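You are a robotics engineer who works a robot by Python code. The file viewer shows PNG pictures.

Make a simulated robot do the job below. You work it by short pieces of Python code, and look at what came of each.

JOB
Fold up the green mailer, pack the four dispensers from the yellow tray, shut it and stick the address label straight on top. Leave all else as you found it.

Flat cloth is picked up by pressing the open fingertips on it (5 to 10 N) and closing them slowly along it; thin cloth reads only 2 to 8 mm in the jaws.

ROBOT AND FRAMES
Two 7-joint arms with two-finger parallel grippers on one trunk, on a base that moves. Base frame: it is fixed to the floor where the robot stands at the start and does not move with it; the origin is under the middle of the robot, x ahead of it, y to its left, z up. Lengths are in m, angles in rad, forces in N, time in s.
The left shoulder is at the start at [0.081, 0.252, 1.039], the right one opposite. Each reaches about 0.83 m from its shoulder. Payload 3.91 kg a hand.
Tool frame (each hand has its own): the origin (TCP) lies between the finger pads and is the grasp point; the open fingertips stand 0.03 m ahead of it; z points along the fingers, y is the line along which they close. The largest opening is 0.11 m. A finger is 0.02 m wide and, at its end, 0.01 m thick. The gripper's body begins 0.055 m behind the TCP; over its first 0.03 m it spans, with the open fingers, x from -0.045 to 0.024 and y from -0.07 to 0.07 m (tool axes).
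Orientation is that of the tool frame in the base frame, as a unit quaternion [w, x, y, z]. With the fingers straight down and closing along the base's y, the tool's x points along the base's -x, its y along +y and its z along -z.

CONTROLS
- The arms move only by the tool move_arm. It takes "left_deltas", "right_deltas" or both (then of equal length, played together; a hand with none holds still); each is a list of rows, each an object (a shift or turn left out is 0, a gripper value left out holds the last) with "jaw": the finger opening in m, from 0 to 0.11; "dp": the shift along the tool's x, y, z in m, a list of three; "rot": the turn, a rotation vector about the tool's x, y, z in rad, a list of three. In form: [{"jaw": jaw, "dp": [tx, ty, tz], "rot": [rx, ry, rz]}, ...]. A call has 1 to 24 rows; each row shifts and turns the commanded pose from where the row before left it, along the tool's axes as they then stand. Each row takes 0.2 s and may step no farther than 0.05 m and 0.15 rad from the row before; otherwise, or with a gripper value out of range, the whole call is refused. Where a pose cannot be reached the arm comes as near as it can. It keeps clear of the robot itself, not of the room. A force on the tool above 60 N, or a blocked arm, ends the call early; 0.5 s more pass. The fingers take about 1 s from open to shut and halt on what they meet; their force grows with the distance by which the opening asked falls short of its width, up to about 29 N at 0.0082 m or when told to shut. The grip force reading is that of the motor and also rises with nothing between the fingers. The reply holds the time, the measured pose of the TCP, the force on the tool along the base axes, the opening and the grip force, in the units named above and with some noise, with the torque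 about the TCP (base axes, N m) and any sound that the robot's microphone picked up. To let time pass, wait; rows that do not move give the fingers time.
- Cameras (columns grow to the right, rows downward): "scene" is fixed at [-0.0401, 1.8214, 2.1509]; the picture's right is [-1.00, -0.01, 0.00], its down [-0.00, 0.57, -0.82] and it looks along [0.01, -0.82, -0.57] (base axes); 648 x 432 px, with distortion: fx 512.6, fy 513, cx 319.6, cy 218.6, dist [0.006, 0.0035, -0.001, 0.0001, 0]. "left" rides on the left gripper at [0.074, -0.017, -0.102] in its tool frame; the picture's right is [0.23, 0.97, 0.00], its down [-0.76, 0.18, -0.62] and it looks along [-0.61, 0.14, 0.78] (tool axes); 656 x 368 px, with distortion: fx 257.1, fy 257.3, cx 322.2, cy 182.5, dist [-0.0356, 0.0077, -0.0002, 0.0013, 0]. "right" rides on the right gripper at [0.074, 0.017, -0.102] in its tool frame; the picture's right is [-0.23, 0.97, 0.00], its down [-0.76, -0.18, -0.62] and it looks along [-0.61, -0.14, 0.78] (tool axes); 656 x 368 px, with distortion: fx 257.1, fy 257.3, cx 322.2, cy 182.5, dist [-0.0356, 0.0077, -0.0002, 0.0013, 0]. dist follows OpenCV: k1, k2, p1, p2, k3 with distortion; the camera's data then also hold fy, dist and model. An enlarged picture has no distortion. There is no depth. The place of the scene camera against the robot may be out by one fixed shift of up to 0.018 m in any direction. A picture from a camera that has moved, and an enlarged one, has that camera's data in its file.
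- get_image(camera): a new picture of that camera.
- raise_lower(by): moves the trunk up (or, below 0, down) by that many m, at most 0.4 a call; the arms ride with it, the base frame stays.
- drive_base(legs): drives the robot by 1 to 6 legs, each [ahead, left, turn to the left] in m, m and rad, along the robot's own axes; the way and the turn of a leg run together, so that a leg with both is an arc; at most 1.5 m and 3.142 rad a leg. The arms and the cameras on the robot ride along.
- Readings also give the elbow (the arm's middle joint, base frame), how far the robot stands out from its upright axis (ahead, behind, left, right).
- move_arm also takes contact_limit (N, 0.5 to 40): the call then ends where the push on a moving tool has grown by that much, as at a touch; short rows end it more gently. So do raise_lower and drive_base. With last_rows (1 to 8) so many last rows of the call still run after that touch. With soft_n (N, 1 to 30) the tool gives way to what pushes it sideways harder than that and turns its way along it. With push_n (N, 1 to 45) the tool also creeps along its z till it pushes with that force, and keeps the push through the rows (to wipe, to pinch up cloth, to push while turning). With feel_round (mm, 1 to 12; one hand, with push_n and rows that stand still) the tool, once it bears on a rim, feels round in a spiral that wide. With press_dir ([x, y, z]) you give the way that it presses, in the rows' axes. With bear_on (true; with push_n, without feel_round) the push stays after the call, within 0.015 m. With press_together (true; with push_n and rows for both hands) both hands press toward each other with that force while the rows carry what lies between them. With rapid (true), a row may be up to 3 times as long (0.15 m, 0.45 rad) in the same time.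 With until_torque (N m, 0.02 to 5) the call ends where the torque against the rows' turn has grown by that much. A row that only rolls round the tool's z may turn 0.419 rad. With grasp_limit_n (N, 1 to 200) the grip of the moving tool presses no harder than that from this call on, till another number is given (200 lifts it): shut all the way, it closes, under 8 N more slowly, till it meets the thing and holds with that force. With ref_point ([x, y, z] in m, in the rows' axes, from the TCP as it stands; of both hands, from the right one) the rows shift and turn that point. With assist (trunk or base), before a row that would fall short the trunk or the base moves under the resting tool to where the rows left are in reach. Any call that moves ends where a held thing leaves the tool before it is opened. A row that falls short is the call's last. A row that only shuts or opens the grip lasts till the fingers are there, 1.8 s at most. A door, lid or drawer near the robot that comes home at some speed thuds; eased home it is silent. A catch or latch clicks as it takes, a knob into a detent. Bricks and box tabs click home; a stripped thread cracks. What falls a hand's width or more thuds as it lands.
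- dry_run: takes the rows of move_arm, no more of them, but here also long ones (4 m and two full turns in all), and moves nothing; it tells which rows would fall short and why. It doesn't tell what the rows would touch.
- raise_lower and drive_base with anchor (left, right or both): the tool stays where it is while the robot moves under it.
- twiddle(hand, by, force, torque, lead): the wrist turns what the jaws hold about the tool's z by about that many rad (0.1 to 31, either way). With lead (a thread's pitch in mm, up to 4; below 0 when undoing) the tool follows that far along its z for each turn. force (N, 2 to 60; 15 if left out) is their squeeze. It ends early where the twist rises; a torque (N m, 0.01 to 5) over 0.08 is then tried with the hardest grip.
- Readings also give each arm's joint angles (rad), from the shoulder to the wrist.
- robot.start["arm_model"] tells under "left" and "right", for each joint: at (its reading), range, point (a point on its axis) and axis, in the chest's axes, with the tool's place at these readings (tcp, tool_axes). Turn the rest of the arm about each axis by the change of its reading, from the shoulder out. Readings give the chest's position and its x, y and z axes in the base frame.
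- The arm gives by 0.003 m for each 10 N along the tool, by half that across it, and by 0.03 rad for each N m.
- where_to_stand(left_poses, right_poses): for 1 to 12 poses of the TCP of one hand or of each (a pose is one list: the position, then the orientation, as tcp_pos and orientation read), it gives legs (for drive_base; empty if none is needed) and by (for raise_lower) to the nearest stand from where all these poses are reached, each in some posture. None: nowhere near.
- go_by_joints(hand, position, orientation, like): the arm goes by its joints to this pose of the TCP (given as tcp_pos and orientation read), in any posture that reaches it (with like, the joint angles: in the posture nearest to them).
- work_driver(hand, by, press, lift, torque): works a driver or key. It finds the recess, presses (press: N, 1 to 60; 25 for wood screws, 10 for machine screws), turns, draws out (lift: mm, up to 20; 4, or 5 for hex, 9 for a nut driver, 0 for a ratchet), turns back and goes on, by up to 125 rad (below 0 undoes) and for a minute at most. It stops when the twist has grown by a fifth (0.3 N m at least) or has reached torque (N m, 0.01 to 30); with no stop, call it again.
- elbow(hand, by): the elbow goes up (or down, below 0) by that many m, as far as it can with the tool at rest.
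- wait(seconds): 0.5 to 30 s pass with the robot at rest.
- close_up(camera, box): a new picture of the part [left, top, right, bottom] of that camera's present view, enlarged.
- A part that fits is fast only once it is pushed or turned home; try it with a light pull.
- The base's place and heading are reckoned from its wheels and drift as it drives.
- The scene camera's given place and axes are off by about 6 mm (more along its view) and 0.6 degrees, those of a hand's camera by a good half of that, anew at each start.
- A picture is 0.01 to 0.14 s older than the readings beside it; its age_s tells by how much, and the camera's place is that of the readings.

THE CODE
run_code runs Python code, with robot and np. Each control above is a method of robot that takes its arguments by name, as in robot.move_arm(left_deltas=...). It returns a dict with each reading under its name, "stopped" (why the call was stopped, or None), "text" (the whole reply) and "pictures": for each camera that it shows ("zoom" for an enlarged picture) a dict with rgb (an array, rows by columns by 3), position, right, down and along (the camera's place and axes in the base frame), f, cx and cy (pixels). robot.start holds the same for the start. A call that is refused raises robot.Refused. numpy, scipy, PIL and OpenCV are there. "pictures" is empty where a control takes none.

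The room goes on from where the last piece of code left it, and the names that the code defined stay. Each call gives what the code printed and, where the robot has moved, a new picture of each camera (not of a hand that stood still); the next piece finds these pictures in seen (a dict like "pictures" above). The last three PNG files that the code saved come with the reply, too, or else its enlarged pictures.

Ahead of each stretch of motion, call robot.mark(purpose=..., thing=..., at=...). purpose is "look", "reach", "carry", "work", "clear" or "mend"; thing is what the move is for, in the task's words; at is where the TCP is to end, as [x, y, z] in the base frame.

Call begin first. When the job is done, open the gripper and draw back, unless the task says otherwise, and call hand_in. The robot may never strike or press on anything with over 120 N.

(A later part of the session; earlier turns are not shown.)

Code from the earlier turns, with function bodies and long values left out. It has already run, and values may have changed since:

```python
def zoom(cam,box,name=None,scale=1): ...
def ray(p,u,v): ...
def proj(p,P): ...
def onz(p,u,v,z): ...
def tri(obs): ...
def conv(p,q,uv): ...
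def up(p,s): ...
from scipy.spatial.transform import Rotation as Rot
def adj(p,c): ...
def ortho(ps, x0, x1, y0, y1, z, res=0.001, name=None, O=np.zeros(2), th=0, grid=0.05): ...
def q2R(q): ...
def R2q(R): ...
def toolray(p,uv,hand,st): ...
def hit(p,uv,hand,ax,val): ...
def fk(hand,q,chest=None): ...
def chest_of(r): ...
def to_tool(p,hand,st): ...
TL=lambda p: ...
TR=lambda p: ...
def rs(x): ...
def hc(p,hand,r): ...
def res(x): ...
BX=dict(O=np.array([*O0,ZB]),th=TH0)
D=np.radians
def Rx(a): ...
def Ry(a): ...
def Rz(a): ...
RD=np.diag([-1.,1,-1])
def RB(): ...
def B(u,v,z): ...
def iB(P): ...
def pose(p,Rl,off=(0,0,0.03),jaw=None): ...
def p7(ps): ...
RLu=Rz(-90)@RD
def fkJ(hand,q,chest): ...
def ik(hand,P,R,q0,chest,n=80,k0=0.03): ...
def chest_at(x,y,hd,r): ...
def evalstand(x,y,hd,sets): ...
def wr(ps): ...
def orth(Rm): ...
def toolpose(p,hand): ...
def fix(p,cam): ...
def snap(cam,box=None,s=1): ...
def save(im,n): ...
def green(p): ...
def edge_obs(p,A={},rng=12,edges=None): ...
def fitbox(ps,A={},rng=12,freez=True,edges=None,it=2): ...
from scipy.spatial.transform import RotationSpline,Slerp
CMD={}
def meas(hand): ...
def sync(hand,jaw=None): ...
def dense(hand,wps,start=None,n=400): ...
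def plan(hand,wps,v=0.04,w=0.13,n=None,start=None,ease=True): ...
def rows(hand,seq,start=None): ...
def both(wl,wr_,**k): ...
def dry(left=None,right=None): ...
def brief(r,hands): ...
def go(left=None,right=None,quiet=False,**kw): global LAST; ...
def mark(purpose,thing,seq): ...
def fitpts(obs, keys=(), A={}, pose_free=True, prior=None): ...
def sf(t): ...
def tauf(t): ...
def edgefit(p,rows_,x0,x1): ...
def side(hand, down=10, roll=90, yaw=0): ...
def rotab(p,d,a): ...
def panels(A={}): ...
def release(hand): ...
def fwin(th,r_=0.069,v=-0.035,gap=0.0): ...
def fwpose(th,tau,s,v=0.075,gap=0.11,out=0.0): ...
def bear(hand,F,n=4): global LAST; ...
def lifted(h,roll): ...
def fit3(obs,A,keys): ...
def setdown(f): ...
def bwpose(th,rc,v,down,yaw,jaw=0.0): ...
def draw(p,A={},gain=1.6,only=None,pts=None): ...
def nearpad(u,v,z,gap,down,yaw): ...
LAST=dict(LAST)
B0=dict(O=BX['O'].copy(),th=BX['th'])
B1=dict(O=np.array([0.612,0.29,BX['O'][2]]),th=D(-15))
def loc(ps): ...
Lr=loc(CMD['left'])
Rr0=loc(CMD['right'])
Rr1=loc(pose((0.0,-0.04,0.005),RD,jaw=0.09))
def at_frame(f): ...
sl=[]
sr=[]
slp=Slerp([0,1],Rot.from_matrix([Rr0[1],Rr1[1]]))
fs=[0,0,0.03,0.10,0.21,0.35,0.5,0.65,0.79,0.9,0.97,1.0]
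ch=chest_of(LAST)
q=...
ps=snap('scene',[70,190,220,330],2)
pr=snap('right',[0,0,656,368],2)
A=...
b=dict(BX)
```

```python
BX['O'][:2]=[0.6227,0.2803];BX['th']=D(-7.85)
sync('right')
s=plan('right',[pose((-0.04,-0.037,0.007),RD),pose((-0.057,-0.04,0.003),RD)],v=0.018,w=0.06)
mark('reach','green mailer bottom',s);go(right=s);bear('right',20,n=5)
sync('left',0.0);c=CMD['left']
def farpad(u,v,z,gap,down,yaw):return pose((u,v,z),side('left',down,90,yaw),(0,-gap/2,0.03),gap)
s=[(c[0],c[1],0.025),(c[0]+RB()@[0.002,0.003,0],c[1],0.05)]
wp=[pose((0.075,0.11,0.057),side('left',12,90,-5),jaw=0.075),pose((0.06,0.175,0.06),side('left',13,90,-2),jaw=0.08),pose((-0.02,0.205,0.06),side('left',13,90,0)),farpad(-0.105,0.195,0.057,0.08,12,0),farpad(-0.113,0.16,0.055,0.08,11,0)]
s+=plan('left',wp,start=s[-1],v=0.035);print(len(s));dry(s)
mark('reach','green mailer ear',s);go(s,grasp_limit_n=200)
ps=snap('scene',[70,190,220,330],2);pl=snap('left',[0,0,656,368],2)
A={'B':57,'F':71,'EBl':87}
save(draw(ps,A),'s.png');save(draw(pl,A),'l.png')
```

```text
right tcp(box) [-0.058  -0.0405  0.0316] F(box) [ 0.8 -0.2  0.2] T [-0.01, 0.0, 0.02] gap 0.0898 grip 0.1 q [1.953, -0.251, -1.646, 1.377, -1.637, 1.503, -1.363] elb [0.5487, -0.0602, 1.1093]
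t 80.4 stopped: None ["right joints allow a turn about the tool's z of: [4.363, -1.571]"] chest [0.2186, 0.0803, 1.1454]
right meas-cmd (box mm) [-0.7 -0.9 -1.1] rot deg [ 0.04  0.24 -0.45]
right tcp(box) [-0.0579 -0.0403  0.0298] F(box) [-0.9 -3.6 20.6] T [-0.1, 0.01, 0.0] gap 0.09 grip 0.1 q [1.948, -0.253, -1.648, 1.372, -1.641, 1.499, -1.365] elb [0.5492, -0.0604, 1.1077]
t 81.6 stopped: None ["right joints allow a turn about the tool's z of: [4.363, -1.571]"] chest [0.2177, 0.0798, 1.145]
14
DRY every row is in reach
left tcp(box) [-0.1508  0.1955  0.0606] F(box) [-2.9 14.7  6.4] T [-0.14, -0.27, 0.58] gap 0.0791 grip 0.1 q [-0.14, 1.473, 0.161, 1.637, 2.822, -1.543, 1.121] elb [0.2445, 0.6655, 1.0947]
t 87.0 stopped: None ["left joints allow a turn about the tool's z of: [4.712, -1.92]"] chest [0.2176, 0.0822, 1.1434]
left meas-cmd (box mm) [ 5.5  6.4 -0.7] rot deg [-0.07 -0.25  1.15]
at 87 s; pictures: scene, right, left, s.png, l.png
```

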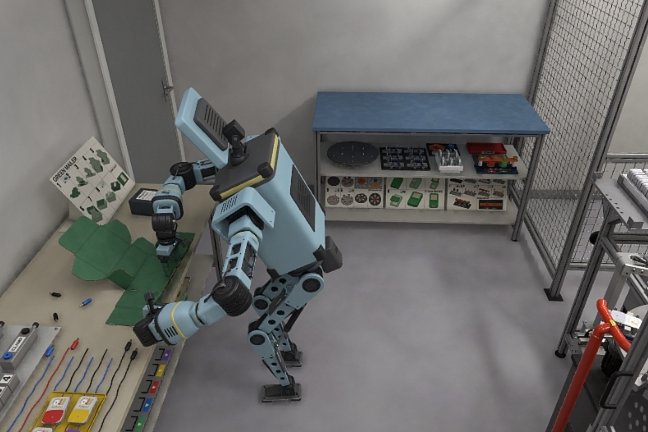

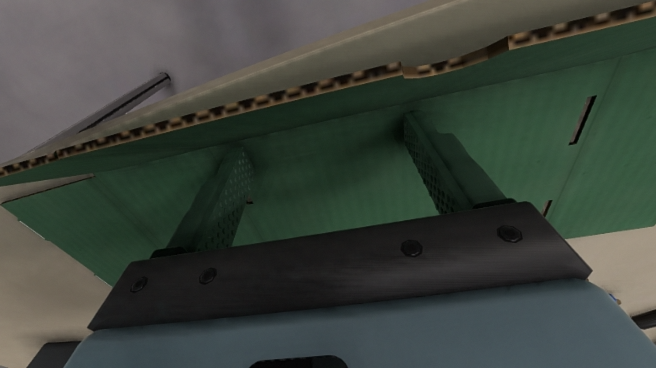

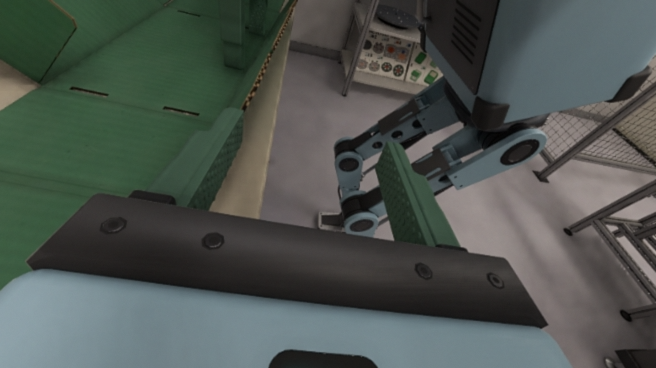

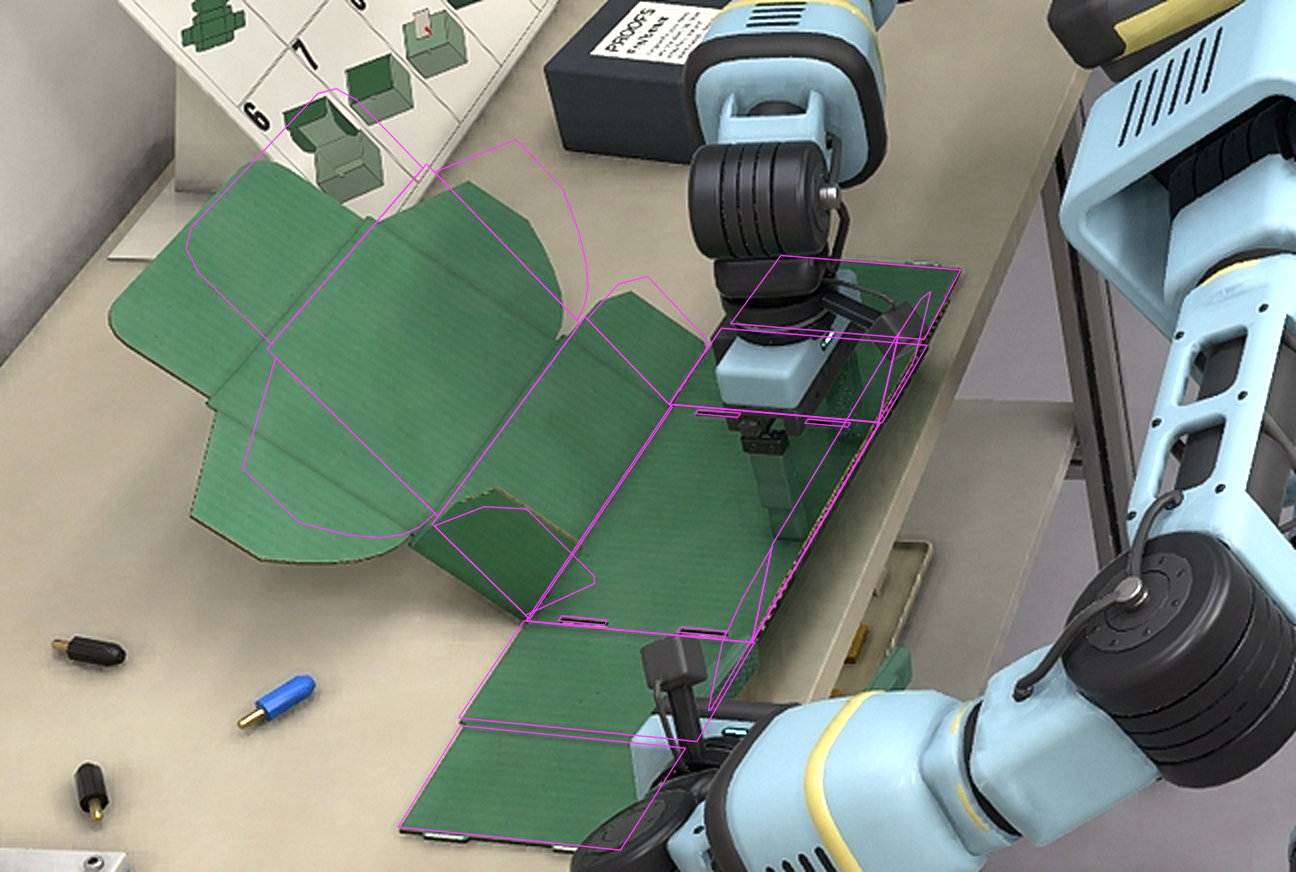

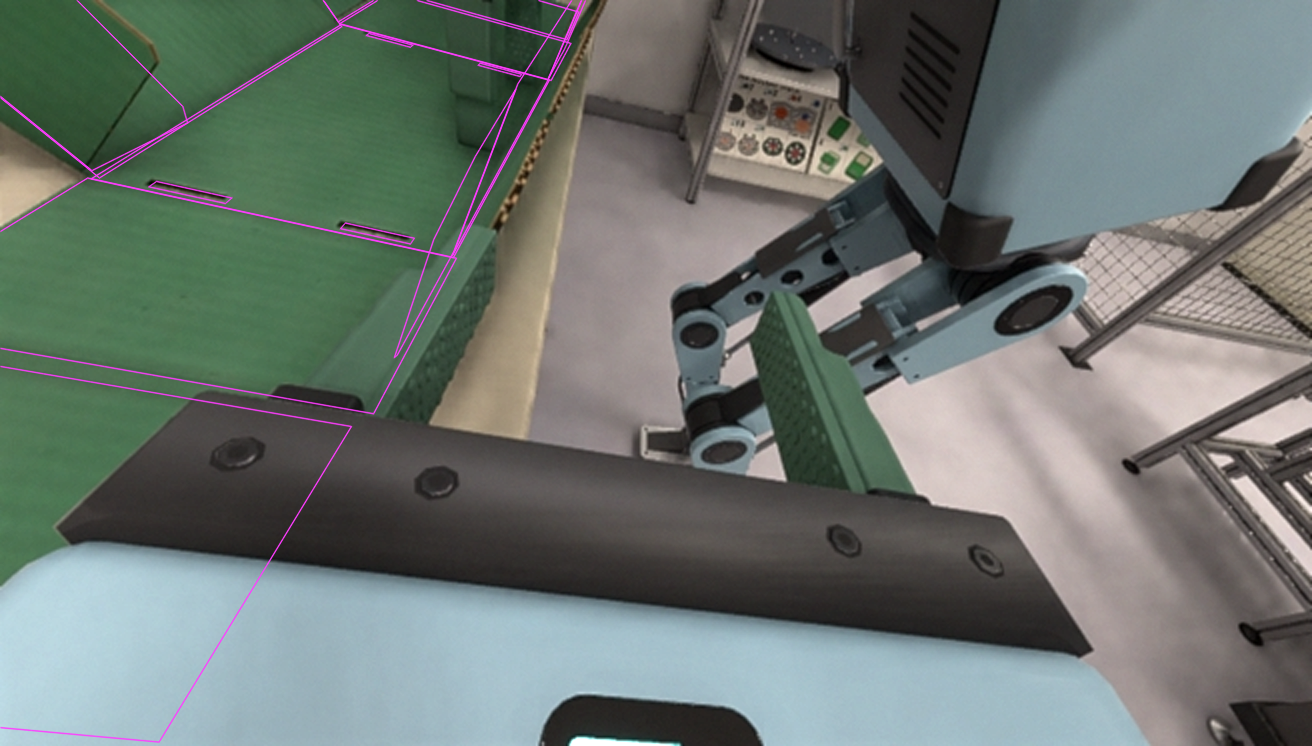

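```python
c=CMD['left']
s=[(c[0]+RB()@[0,0.016,0],c[1],0.08),(c[0]+RB()@[-0.012,0.02,0],c[1],0.08),(c[0]+RB()@[-0.02,0.018,0],c[1],0.08)]
mark('mend','green mailer ear',s);go(s)
ps=snap('scene',[140,230,210,300],2);pl=snap('left',[150,0,450,200],2);pr=snap('right',[0,0,656,368],2)
A={'B':44,'F':65,'EBl':87}
save(draw(ps,A),'s.png');save(draw(pl,A),'l.png');save(draw(pr,A),'r.png')
```

```text
left tcp(box) [-0.1753  0.208   0.0611] F(box) [-0.5  0.2 -0.7] T [0.0, 0.03, -0.02] gap 0.0799 grip 0.0 q [-0.22, 1.339, 0.356, 1.634, 2.695, -1.656, 1.222] elb [0.2172, 0.6598, 1.0655]
t 88.7 stopped: None ["left joints allow a turn about the tool's z of: [4.712, -1.92]"] chest [0.2192, 0.0799, 1.1436]
left meas-cmd (box mm) [-0.5 -0.1 -1.5] rot deg [ 0.15  0.32 -0.13]
at 89 s; pictures: scene, left, s.png, l.png, r.png
```

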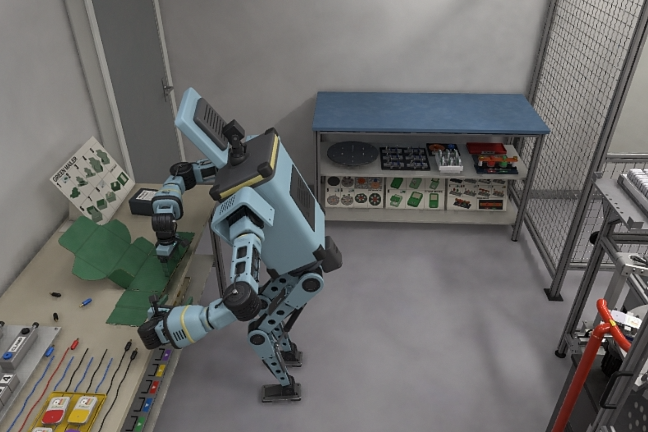

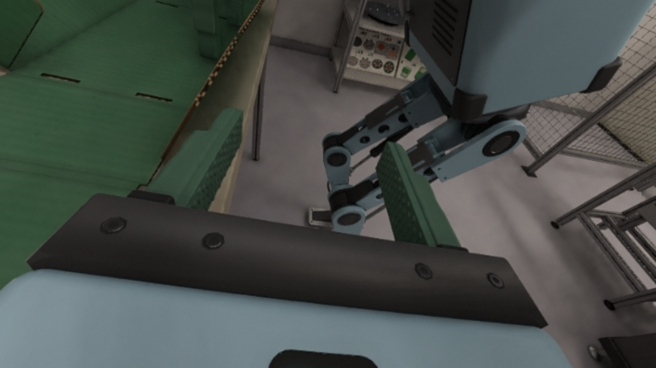

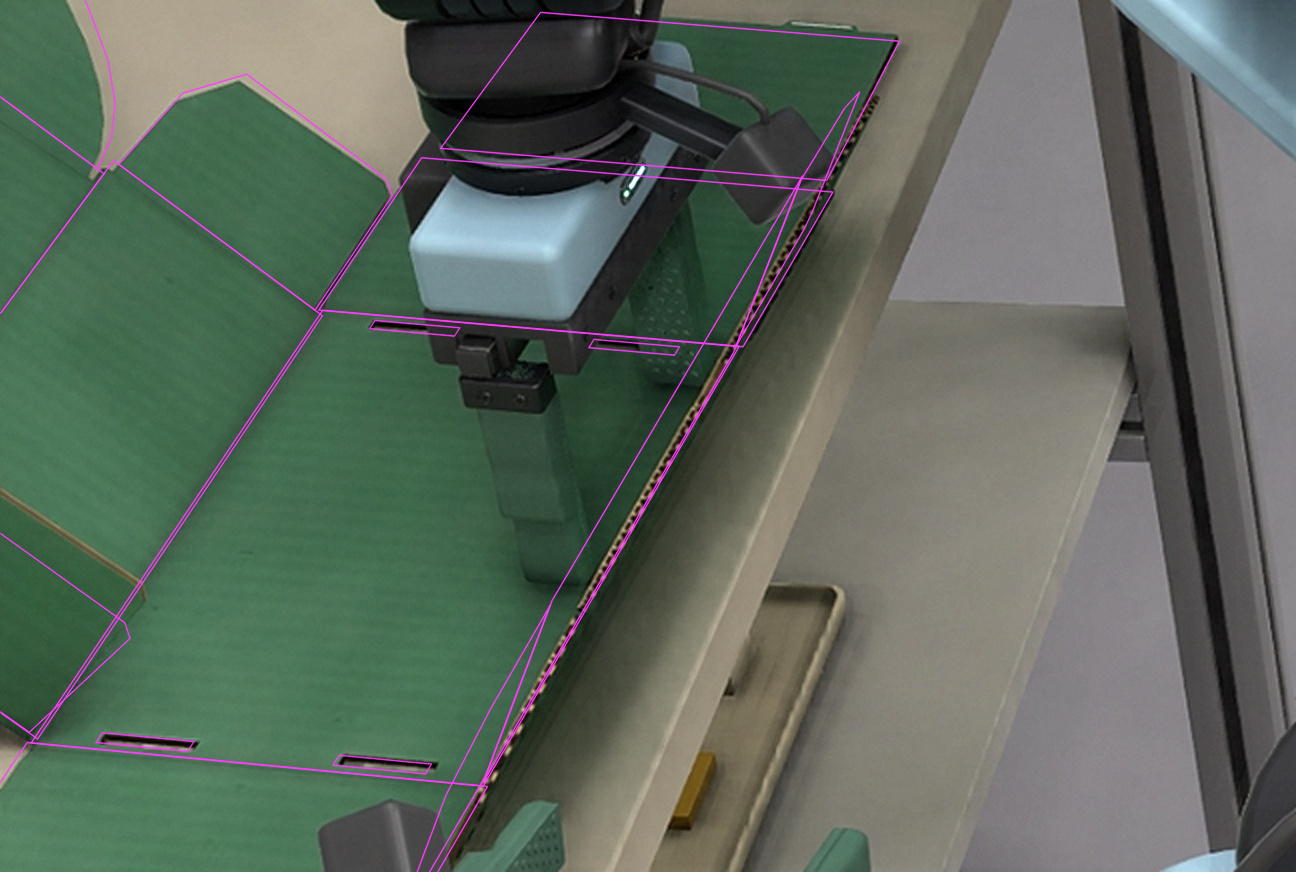

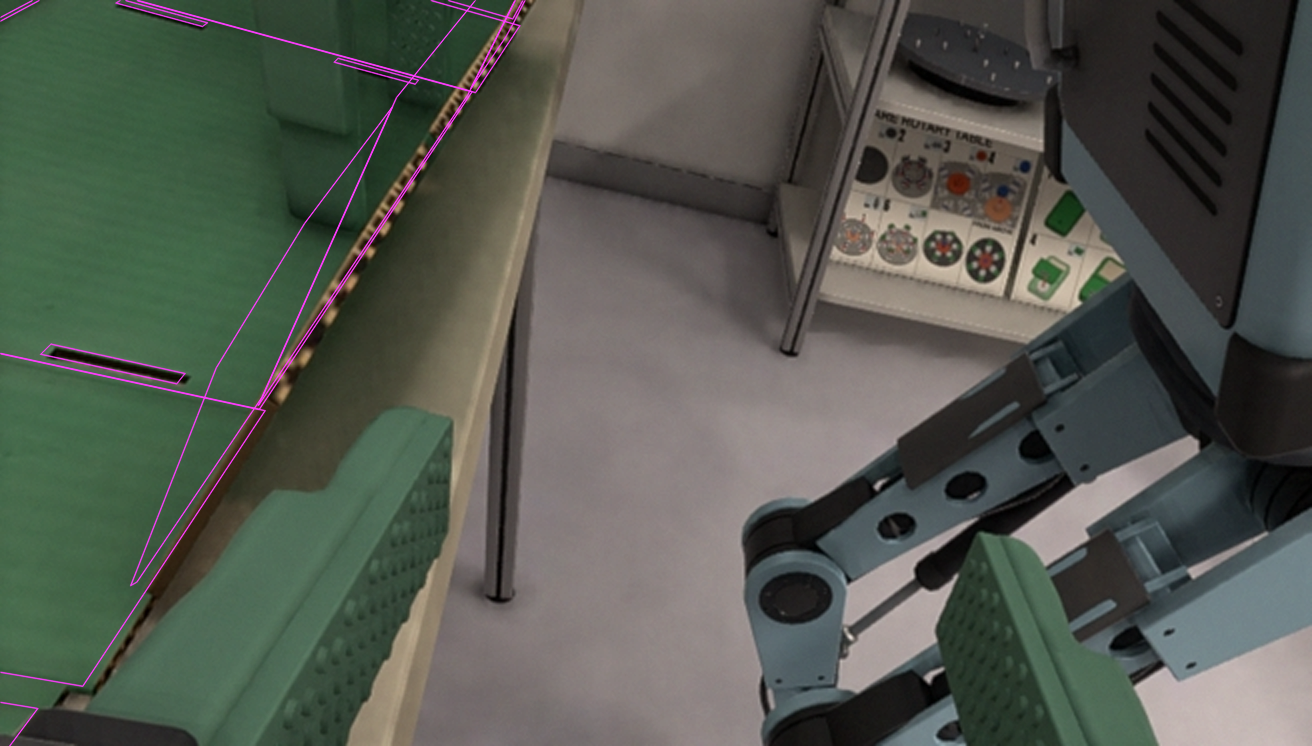

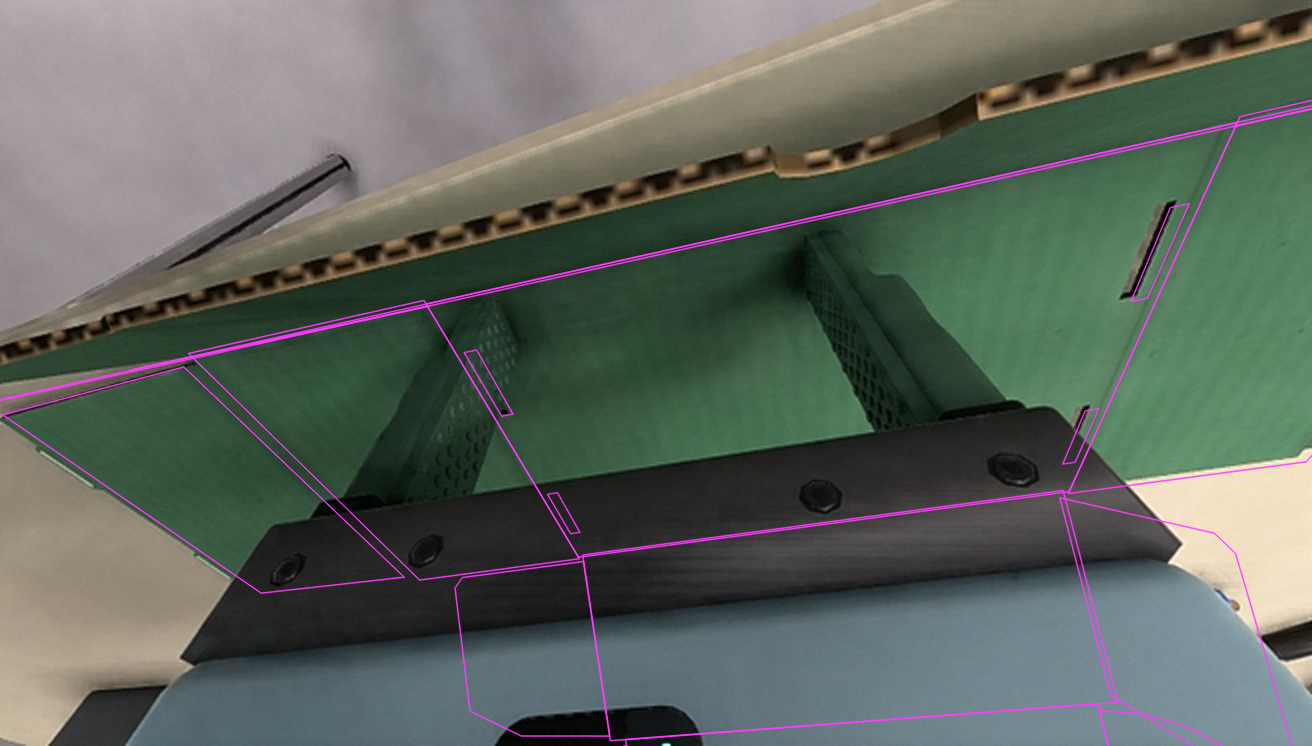

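```python
ps2=snap('scene',[70,215,180,305],2);pl2=snap('left',[0,0,240,135],2)
A=fitpts([(ps,'F',2,(583,604)),(pl,'F',2,(432,130)),(pl,'EFl',3,(276,404)),(ps,'EBr',3,(240,80)),(ps,'EBl',2,(140,582)),(ps,'slot1l',(0,1,2,3),(149,742)),(ps,'slot-1l',(0,1,2,3),(389,764)),(pl,'slot-1l',(0,1,2,3),(117,366))],['F','B','EBl'],{'F':56,'B':42,'EBl':100},pose_free=False)
save(draw(ps2,A),'s.png');save(draw(pl2,A),'l.png')
```

```text
pose [0.6227 0.2803] -7.85 {'F': 58.9, 'B': 41.4, 'EBl': 102.2} res mm [-1.1  2.8  1.9  0.5 -2.2 -1.5  0.6 -0.6 -0.5 -0.3 -1.5 -0.2 -2.3  0.  -1.  -0.7]
at 89 s; pictures: s.png, l.png
```

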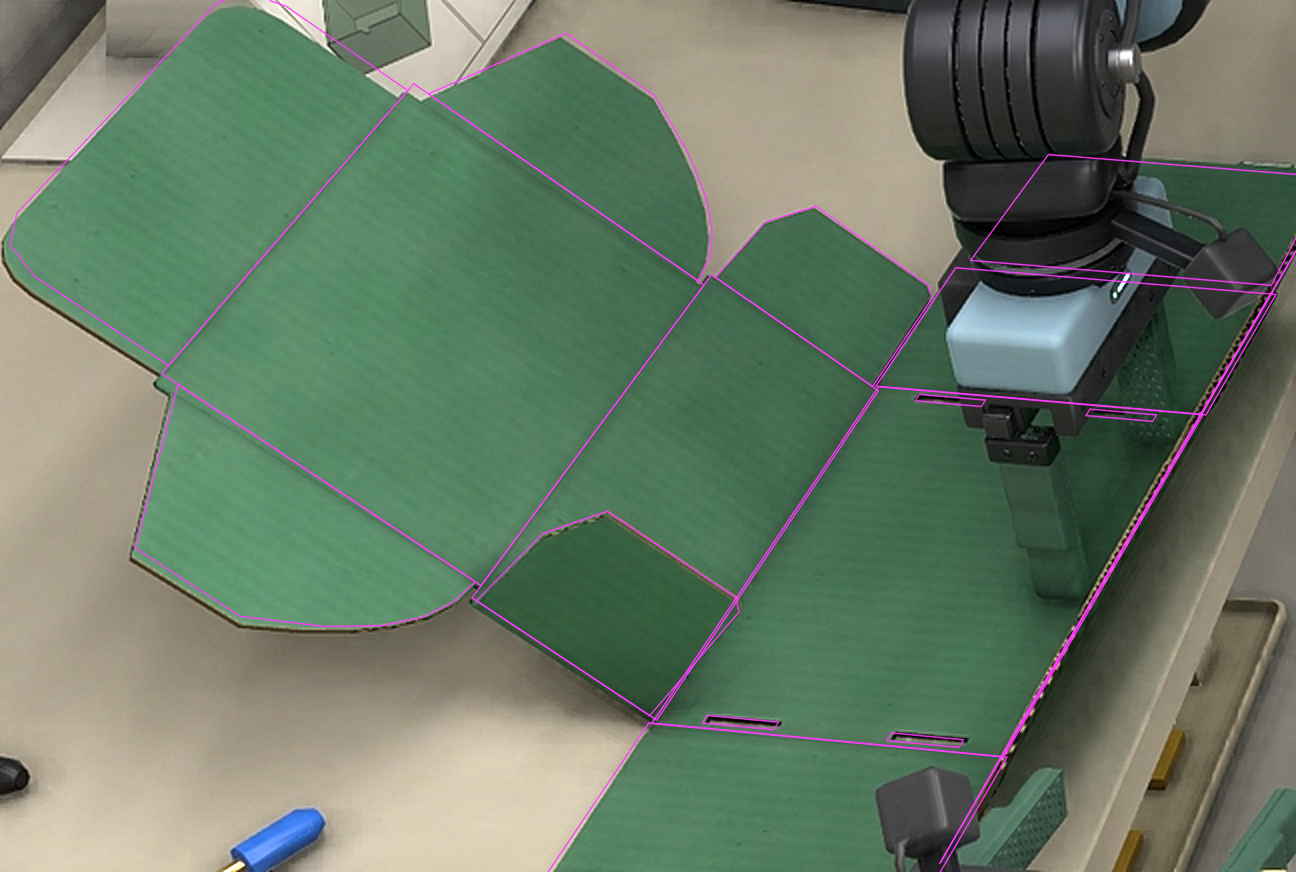

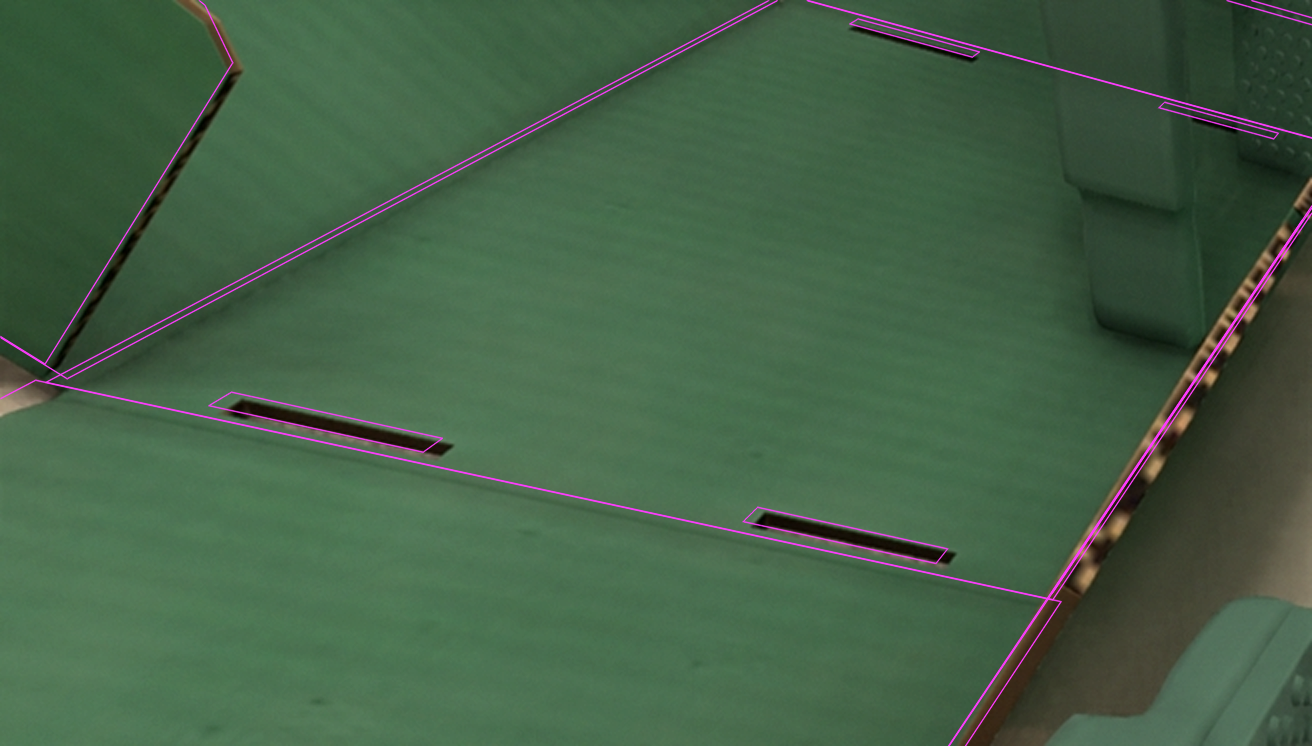

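```python
wp=[farpad(-0.125,0.163,0.052,0.08,11,0),farpad(-0.10,0.157,0.052,0.08,11,0),farpad(-0.08,0.157,0.053,0.08,11,0),farpad(-0.062,0.149,0.054,0.08,11,0),farpad(-0.05,0.133,0.055,0.08,11,0),farpad(-0.047,0.11,0.055,0.08,11,0),farpad(-0.05,0.088,0.055,0.07,11,0),farpad(-0.054,0.076,0.055,0.042,11,0)]
s=plan('left',wp,v=0.013,w=0.08);print(len(s));dry(s)
mark('work','green mailer ear',s);r=go(s)
pl=snap('left',[100,0,560,260],2);ps=snap('scene',[130,225,220,305],2)
A={'B':42,'F':75,'EBl':102,'EFl':128}
save(draw(pl,A),'l.png');save(draw(ps,A),'s.png')
```

```text
14
DRY every row is in reach
left tcp(box) [-0.0792  0.107   0.0607] F(box) [-0.6  2.5 -2.3] T [0.01, 0.03, 0.04] gap 0.0421 grip 0.2 q [0.567, 1.103, -0.229, 1.723, 2.471, -1.464, 1.557] elb [0.2816, 0.6286, 0.9841]
t 91.9 stopped: None ["left joints allow a turn about the tool's z of: [4.887, -1.571]"] chest [0.2181, 0.0805, 1.1457]
left meas-cmd (box mm) [-3.2  0.8 -0.5] rot deg [ 0.19 -0.06 -0.01]
at 92 s; pictures: scene, left, l.png, s.png
```

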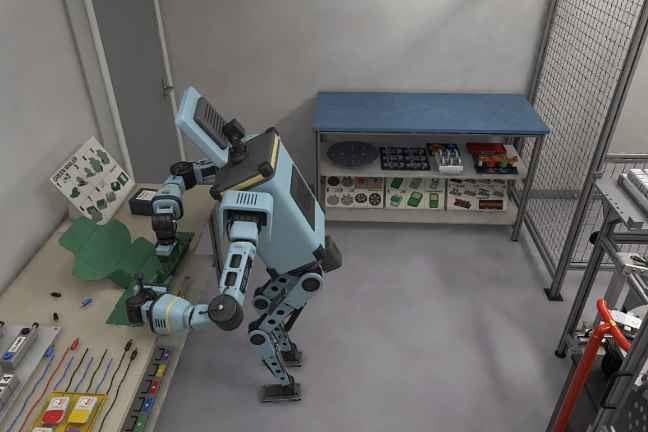

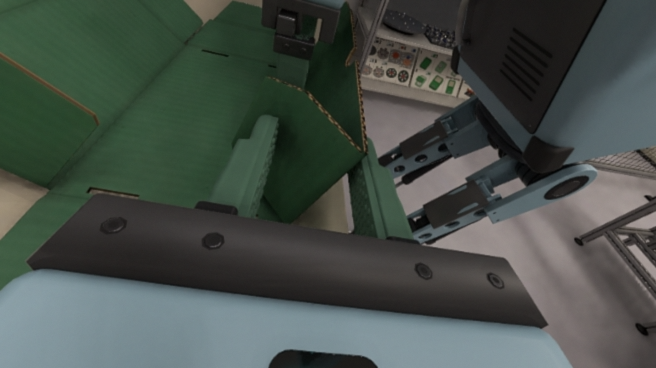

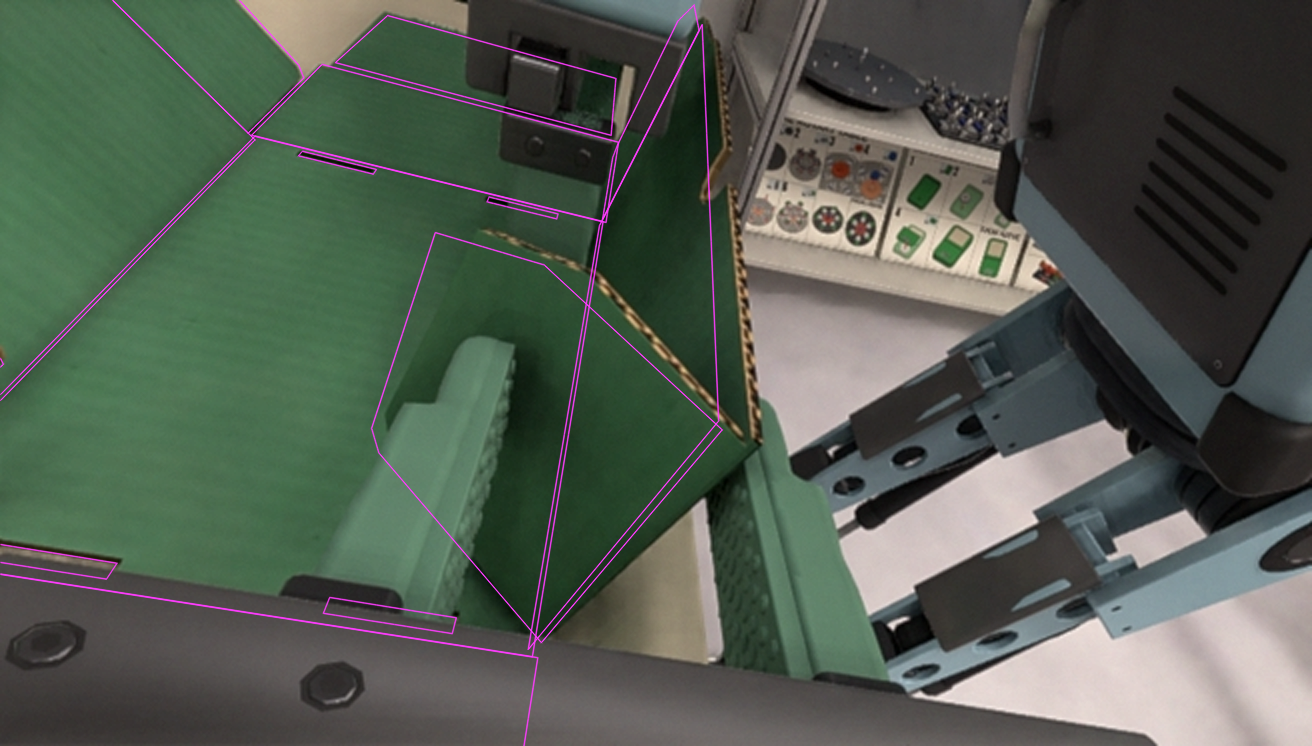

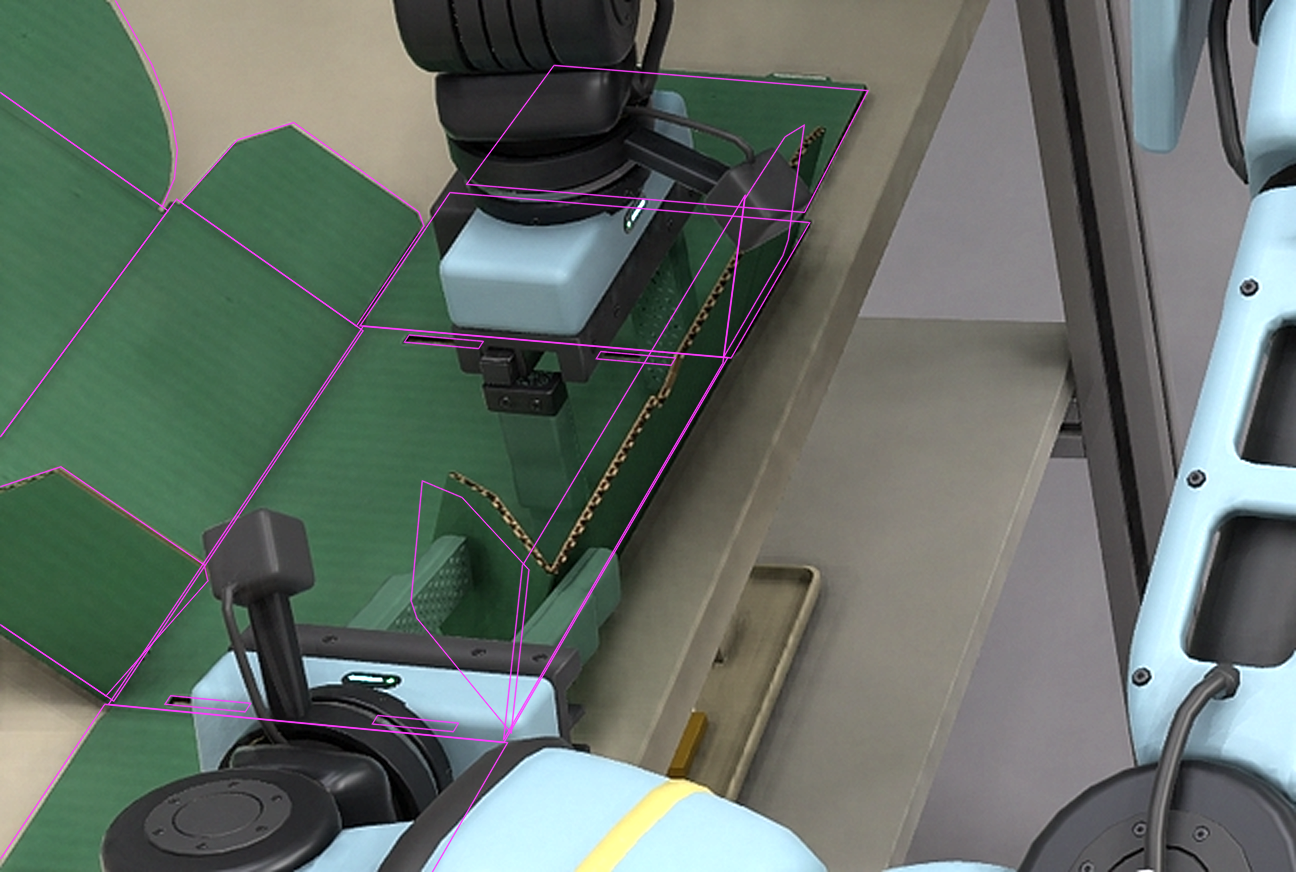

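```python
sync('left')
s=[pose((-0.074,0.075,0.055),side('left',11,90),jaw=0.003)]
mark('work','green mailer ear',s);r=go(s*4)
c=CMD['left']
s=[(c[0],c[1],0.025),(c[0]+RB()@[-0.004,0.004,0],c[1],0.055)]
wp=[pose((-0.082,0.115,0.06),side('left',13,88),jaw=0.08),pose((-0.075,0.16,0.085),side('left',25,70),jaw=0.09),pose((-0.04,0.175,0.125),side('left',55,5),jaw=0.10),pose((-0.01,0.13,0.13),side('left',80,-60),jaw=0.11),pose((0.0,0.08,0.10),RLu,jaw=0.11)]
s+=plan('left',wp,start=s[-1],v=0.035,w=0.148);print(len(s))
s2=plan('left',[pose((0.0,0.073,0.06),RLu),pose((0.0,0.072,0.004),RLu)],start=s[-1],v=0.035)
dry(s+s2)
```

```text
left tcp(box) [-0.0722  0.1022  0.0603] F(box) [ 4.4 -1.6  0.5] T [-0.01, -0.34, 0.49] gap 0.0066 grip 19.6 q [0.588, 1.091, -0.241, 1.719, 2.459, -1.454, 1.571] elb [0.2831, 0.6283, 0.9808]
t 93.0 stopped: None ["left joints allow a turn about the tool's z of: [4.887, -1.571]"] chest [0.2185, 0.0802, 1.1457]
left meas-cmd (box mm) [ 2.  -0.9 -0.4] rot deg [ 0.33 -0.03  0.49]
28
DRY every row is in reach
at 93 s; pictures: scene, left
```

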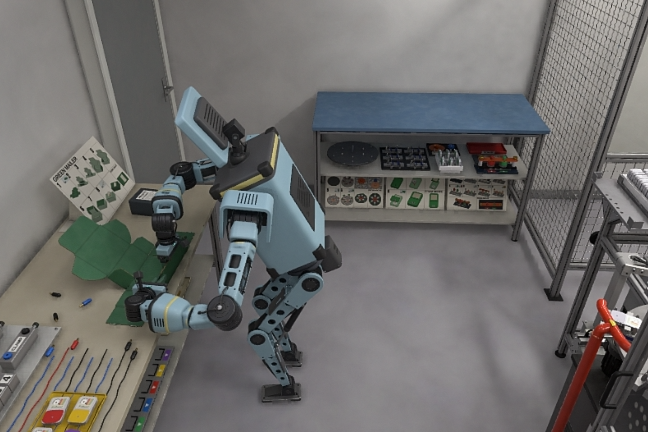

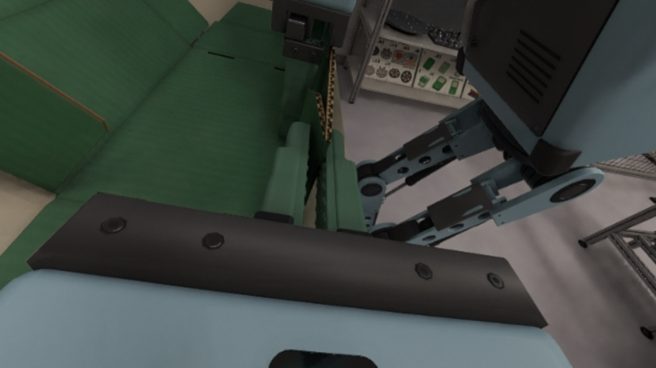

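```python
p=snap('scene',[70,190,220,330]);save(draw(p,None),'a.png')
p=snap('left',s=2);save(draw(p,None),'b.png')
p=snap('right',s=2);save(draw(p,None),'c.png')
for P,R,j in s[::3]+[s[-1]]+s2: print(iB(P+R@np.array([0,0,0.03])).round(3),(RB().T@R[:,2]).round(2),(RB().T@R[:,1]).round(2),round(j,3))
```

```text
[-0.074  0.075  0.055] [-0.   -0.98 -0.19] [-1.  0. -0.] 0.025
[-0.082  0.127  0.064] [-0.   -0.97 -0.26] [-1.    0.02 -0.07] 0.083
[-0.072  0.161  0.09 ] [-0.   -0.88 -0.47] [-0.91  0.2  -0.37] 0.091
[-0.059  0.166  0.107] [-0.   -0.78 -0.63] [-0.69  0.46 -0.56] 0.095
[-0.047  0.171  0.12 ] [-0.   -0.66 -0.75] [-0.36  0.7  -0.62] 0.098
[-0.037  0.175  0.126] [-0.   -0.53 -0.85] [ 0.03  0.85 -0.53] 0.101
[-0.025  0.165  0.129] [-0.   -0.39 -0.92] [ 0.42  0.84 -0.36] 0.106
[-0.015  0.144  0.13 ] [ 0.   -0.25 -0.97] [ 0.74  0.65 -0.17] 0.109
[-0.007  0.115  0.124] [-0.   -0.11 -0.99] [ 0.94  0.33 -0.04] 0.11
[0.   0.08 0.1 ] [-0.  0. -1.] [ 1.  0. -0.] 0.11
[0.   0.08 0.1 ] [-0.  0. -1.] [ 1.  0. -0.] 0.11
[0.    0.076 0.084] [-0.  0. -1.] [ 1.  0. -0.] 0.11
[-0.     0.073  0.052] [ 0.  0. -1.] [1. 0. 0.] 0.11
[-0.     0.072  0.02 ] [ 0.  0. -1.] [1. 0. 0.] 0.11
[0.    0.072 0.004] [ 0.  0. -1.] [1. 0. 0.] 0.11
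at 93 s; pictures: a.png, b.png, c.png
```

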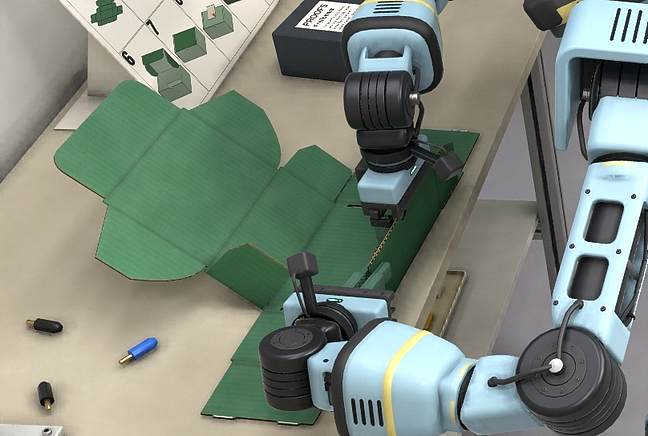

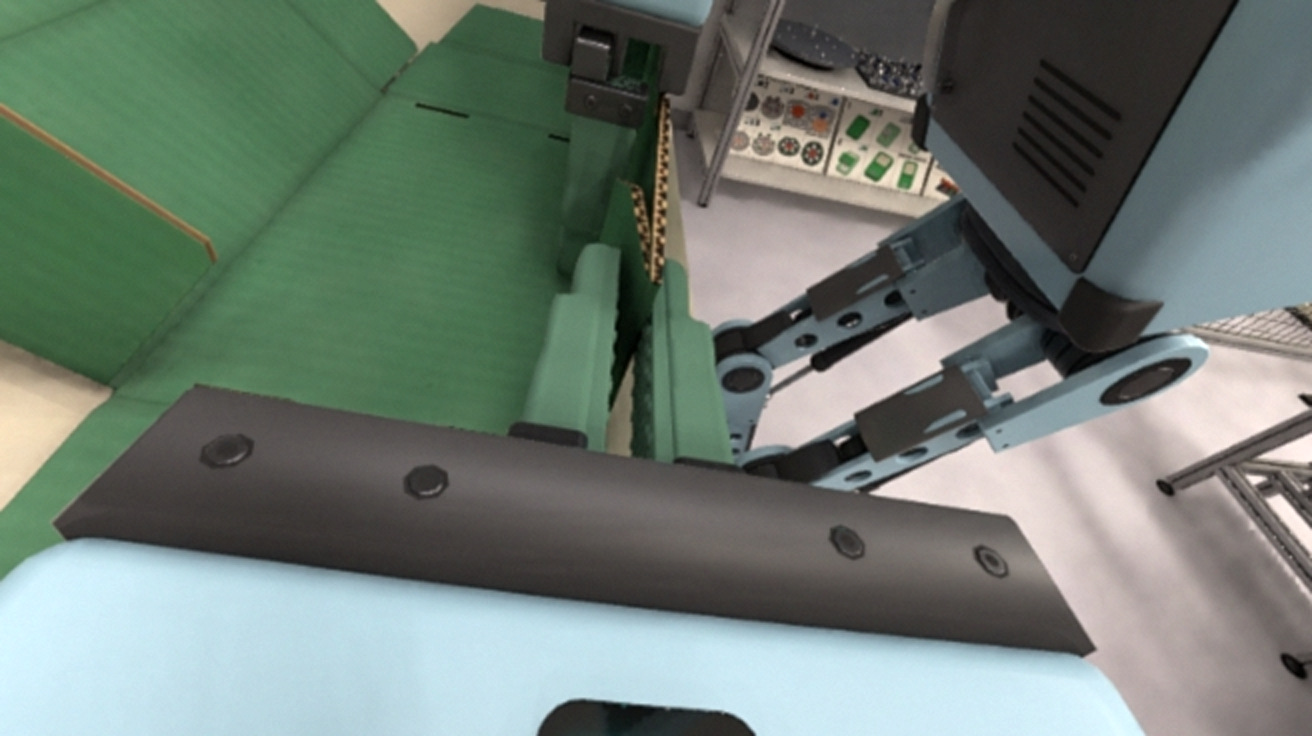

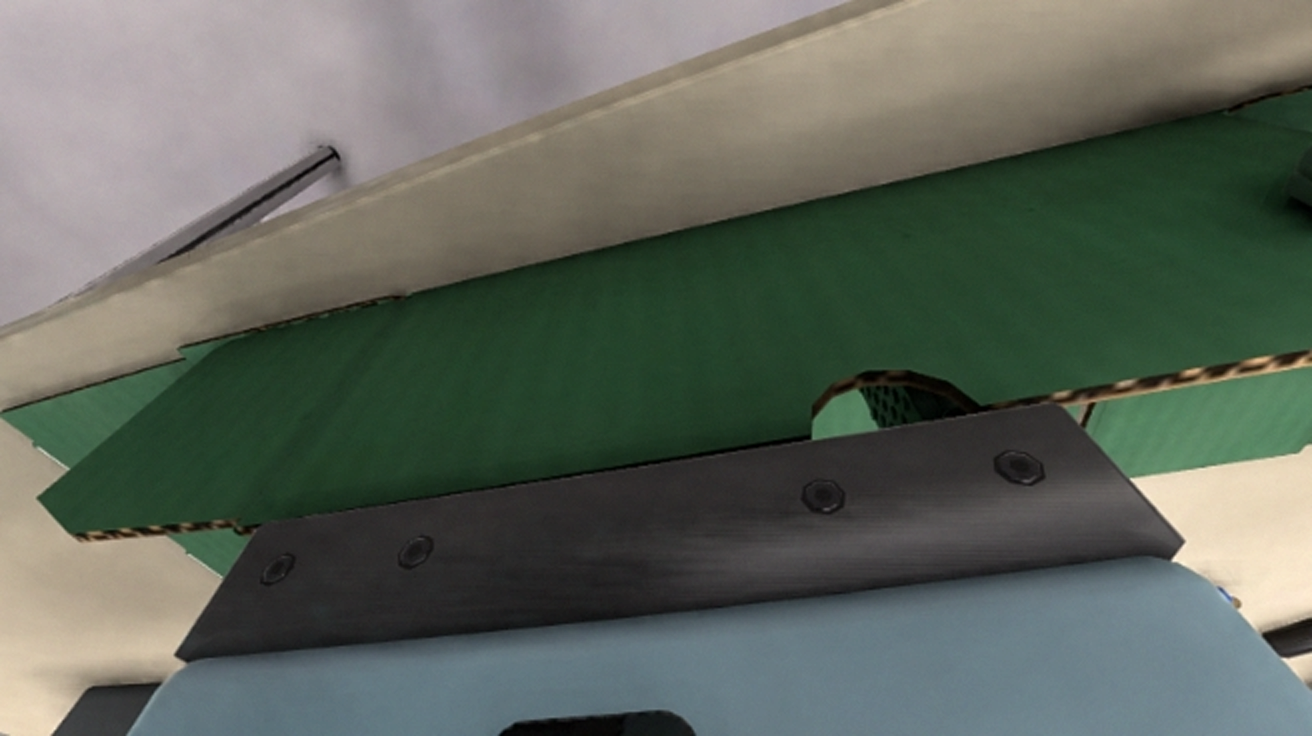

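```python
mark('reach','mailer base (hold it down)',s2)
r=go(s)
p=snap('scene',[70,190,220,330]);save(draw(p,None),'a.png')
pl=snap('left',s=2);save(draw(pl,None),'b.png')
pr=snap('right',s=2);save(draw(pr,None),'c.png')
```

```text
left tcp(box) [0.0014 0.0786 0.1286] F(box) [-0.4  0.  -0.2] T [-0.04, 0.01, -0.01] gap 0.1087 grip 0.2 q [1.801, 0.955, -1.141, 1.972, 1.538, -1.843, -0.719] elb [0.4485, 0.5897, 1.1019]
t 101.0 stopped: None ["left joints allow a turn about the tool's z of: [2.269, -3.665]"] chest [0.2178, 0.0799, 1.1472]
left meas-cmd (box mm) [ 2.1  0.6 -0.7] rot deg [0.23 0.09 0.14]
at 101 s; pictures: scene, left, a.png, b.png, c.png
```

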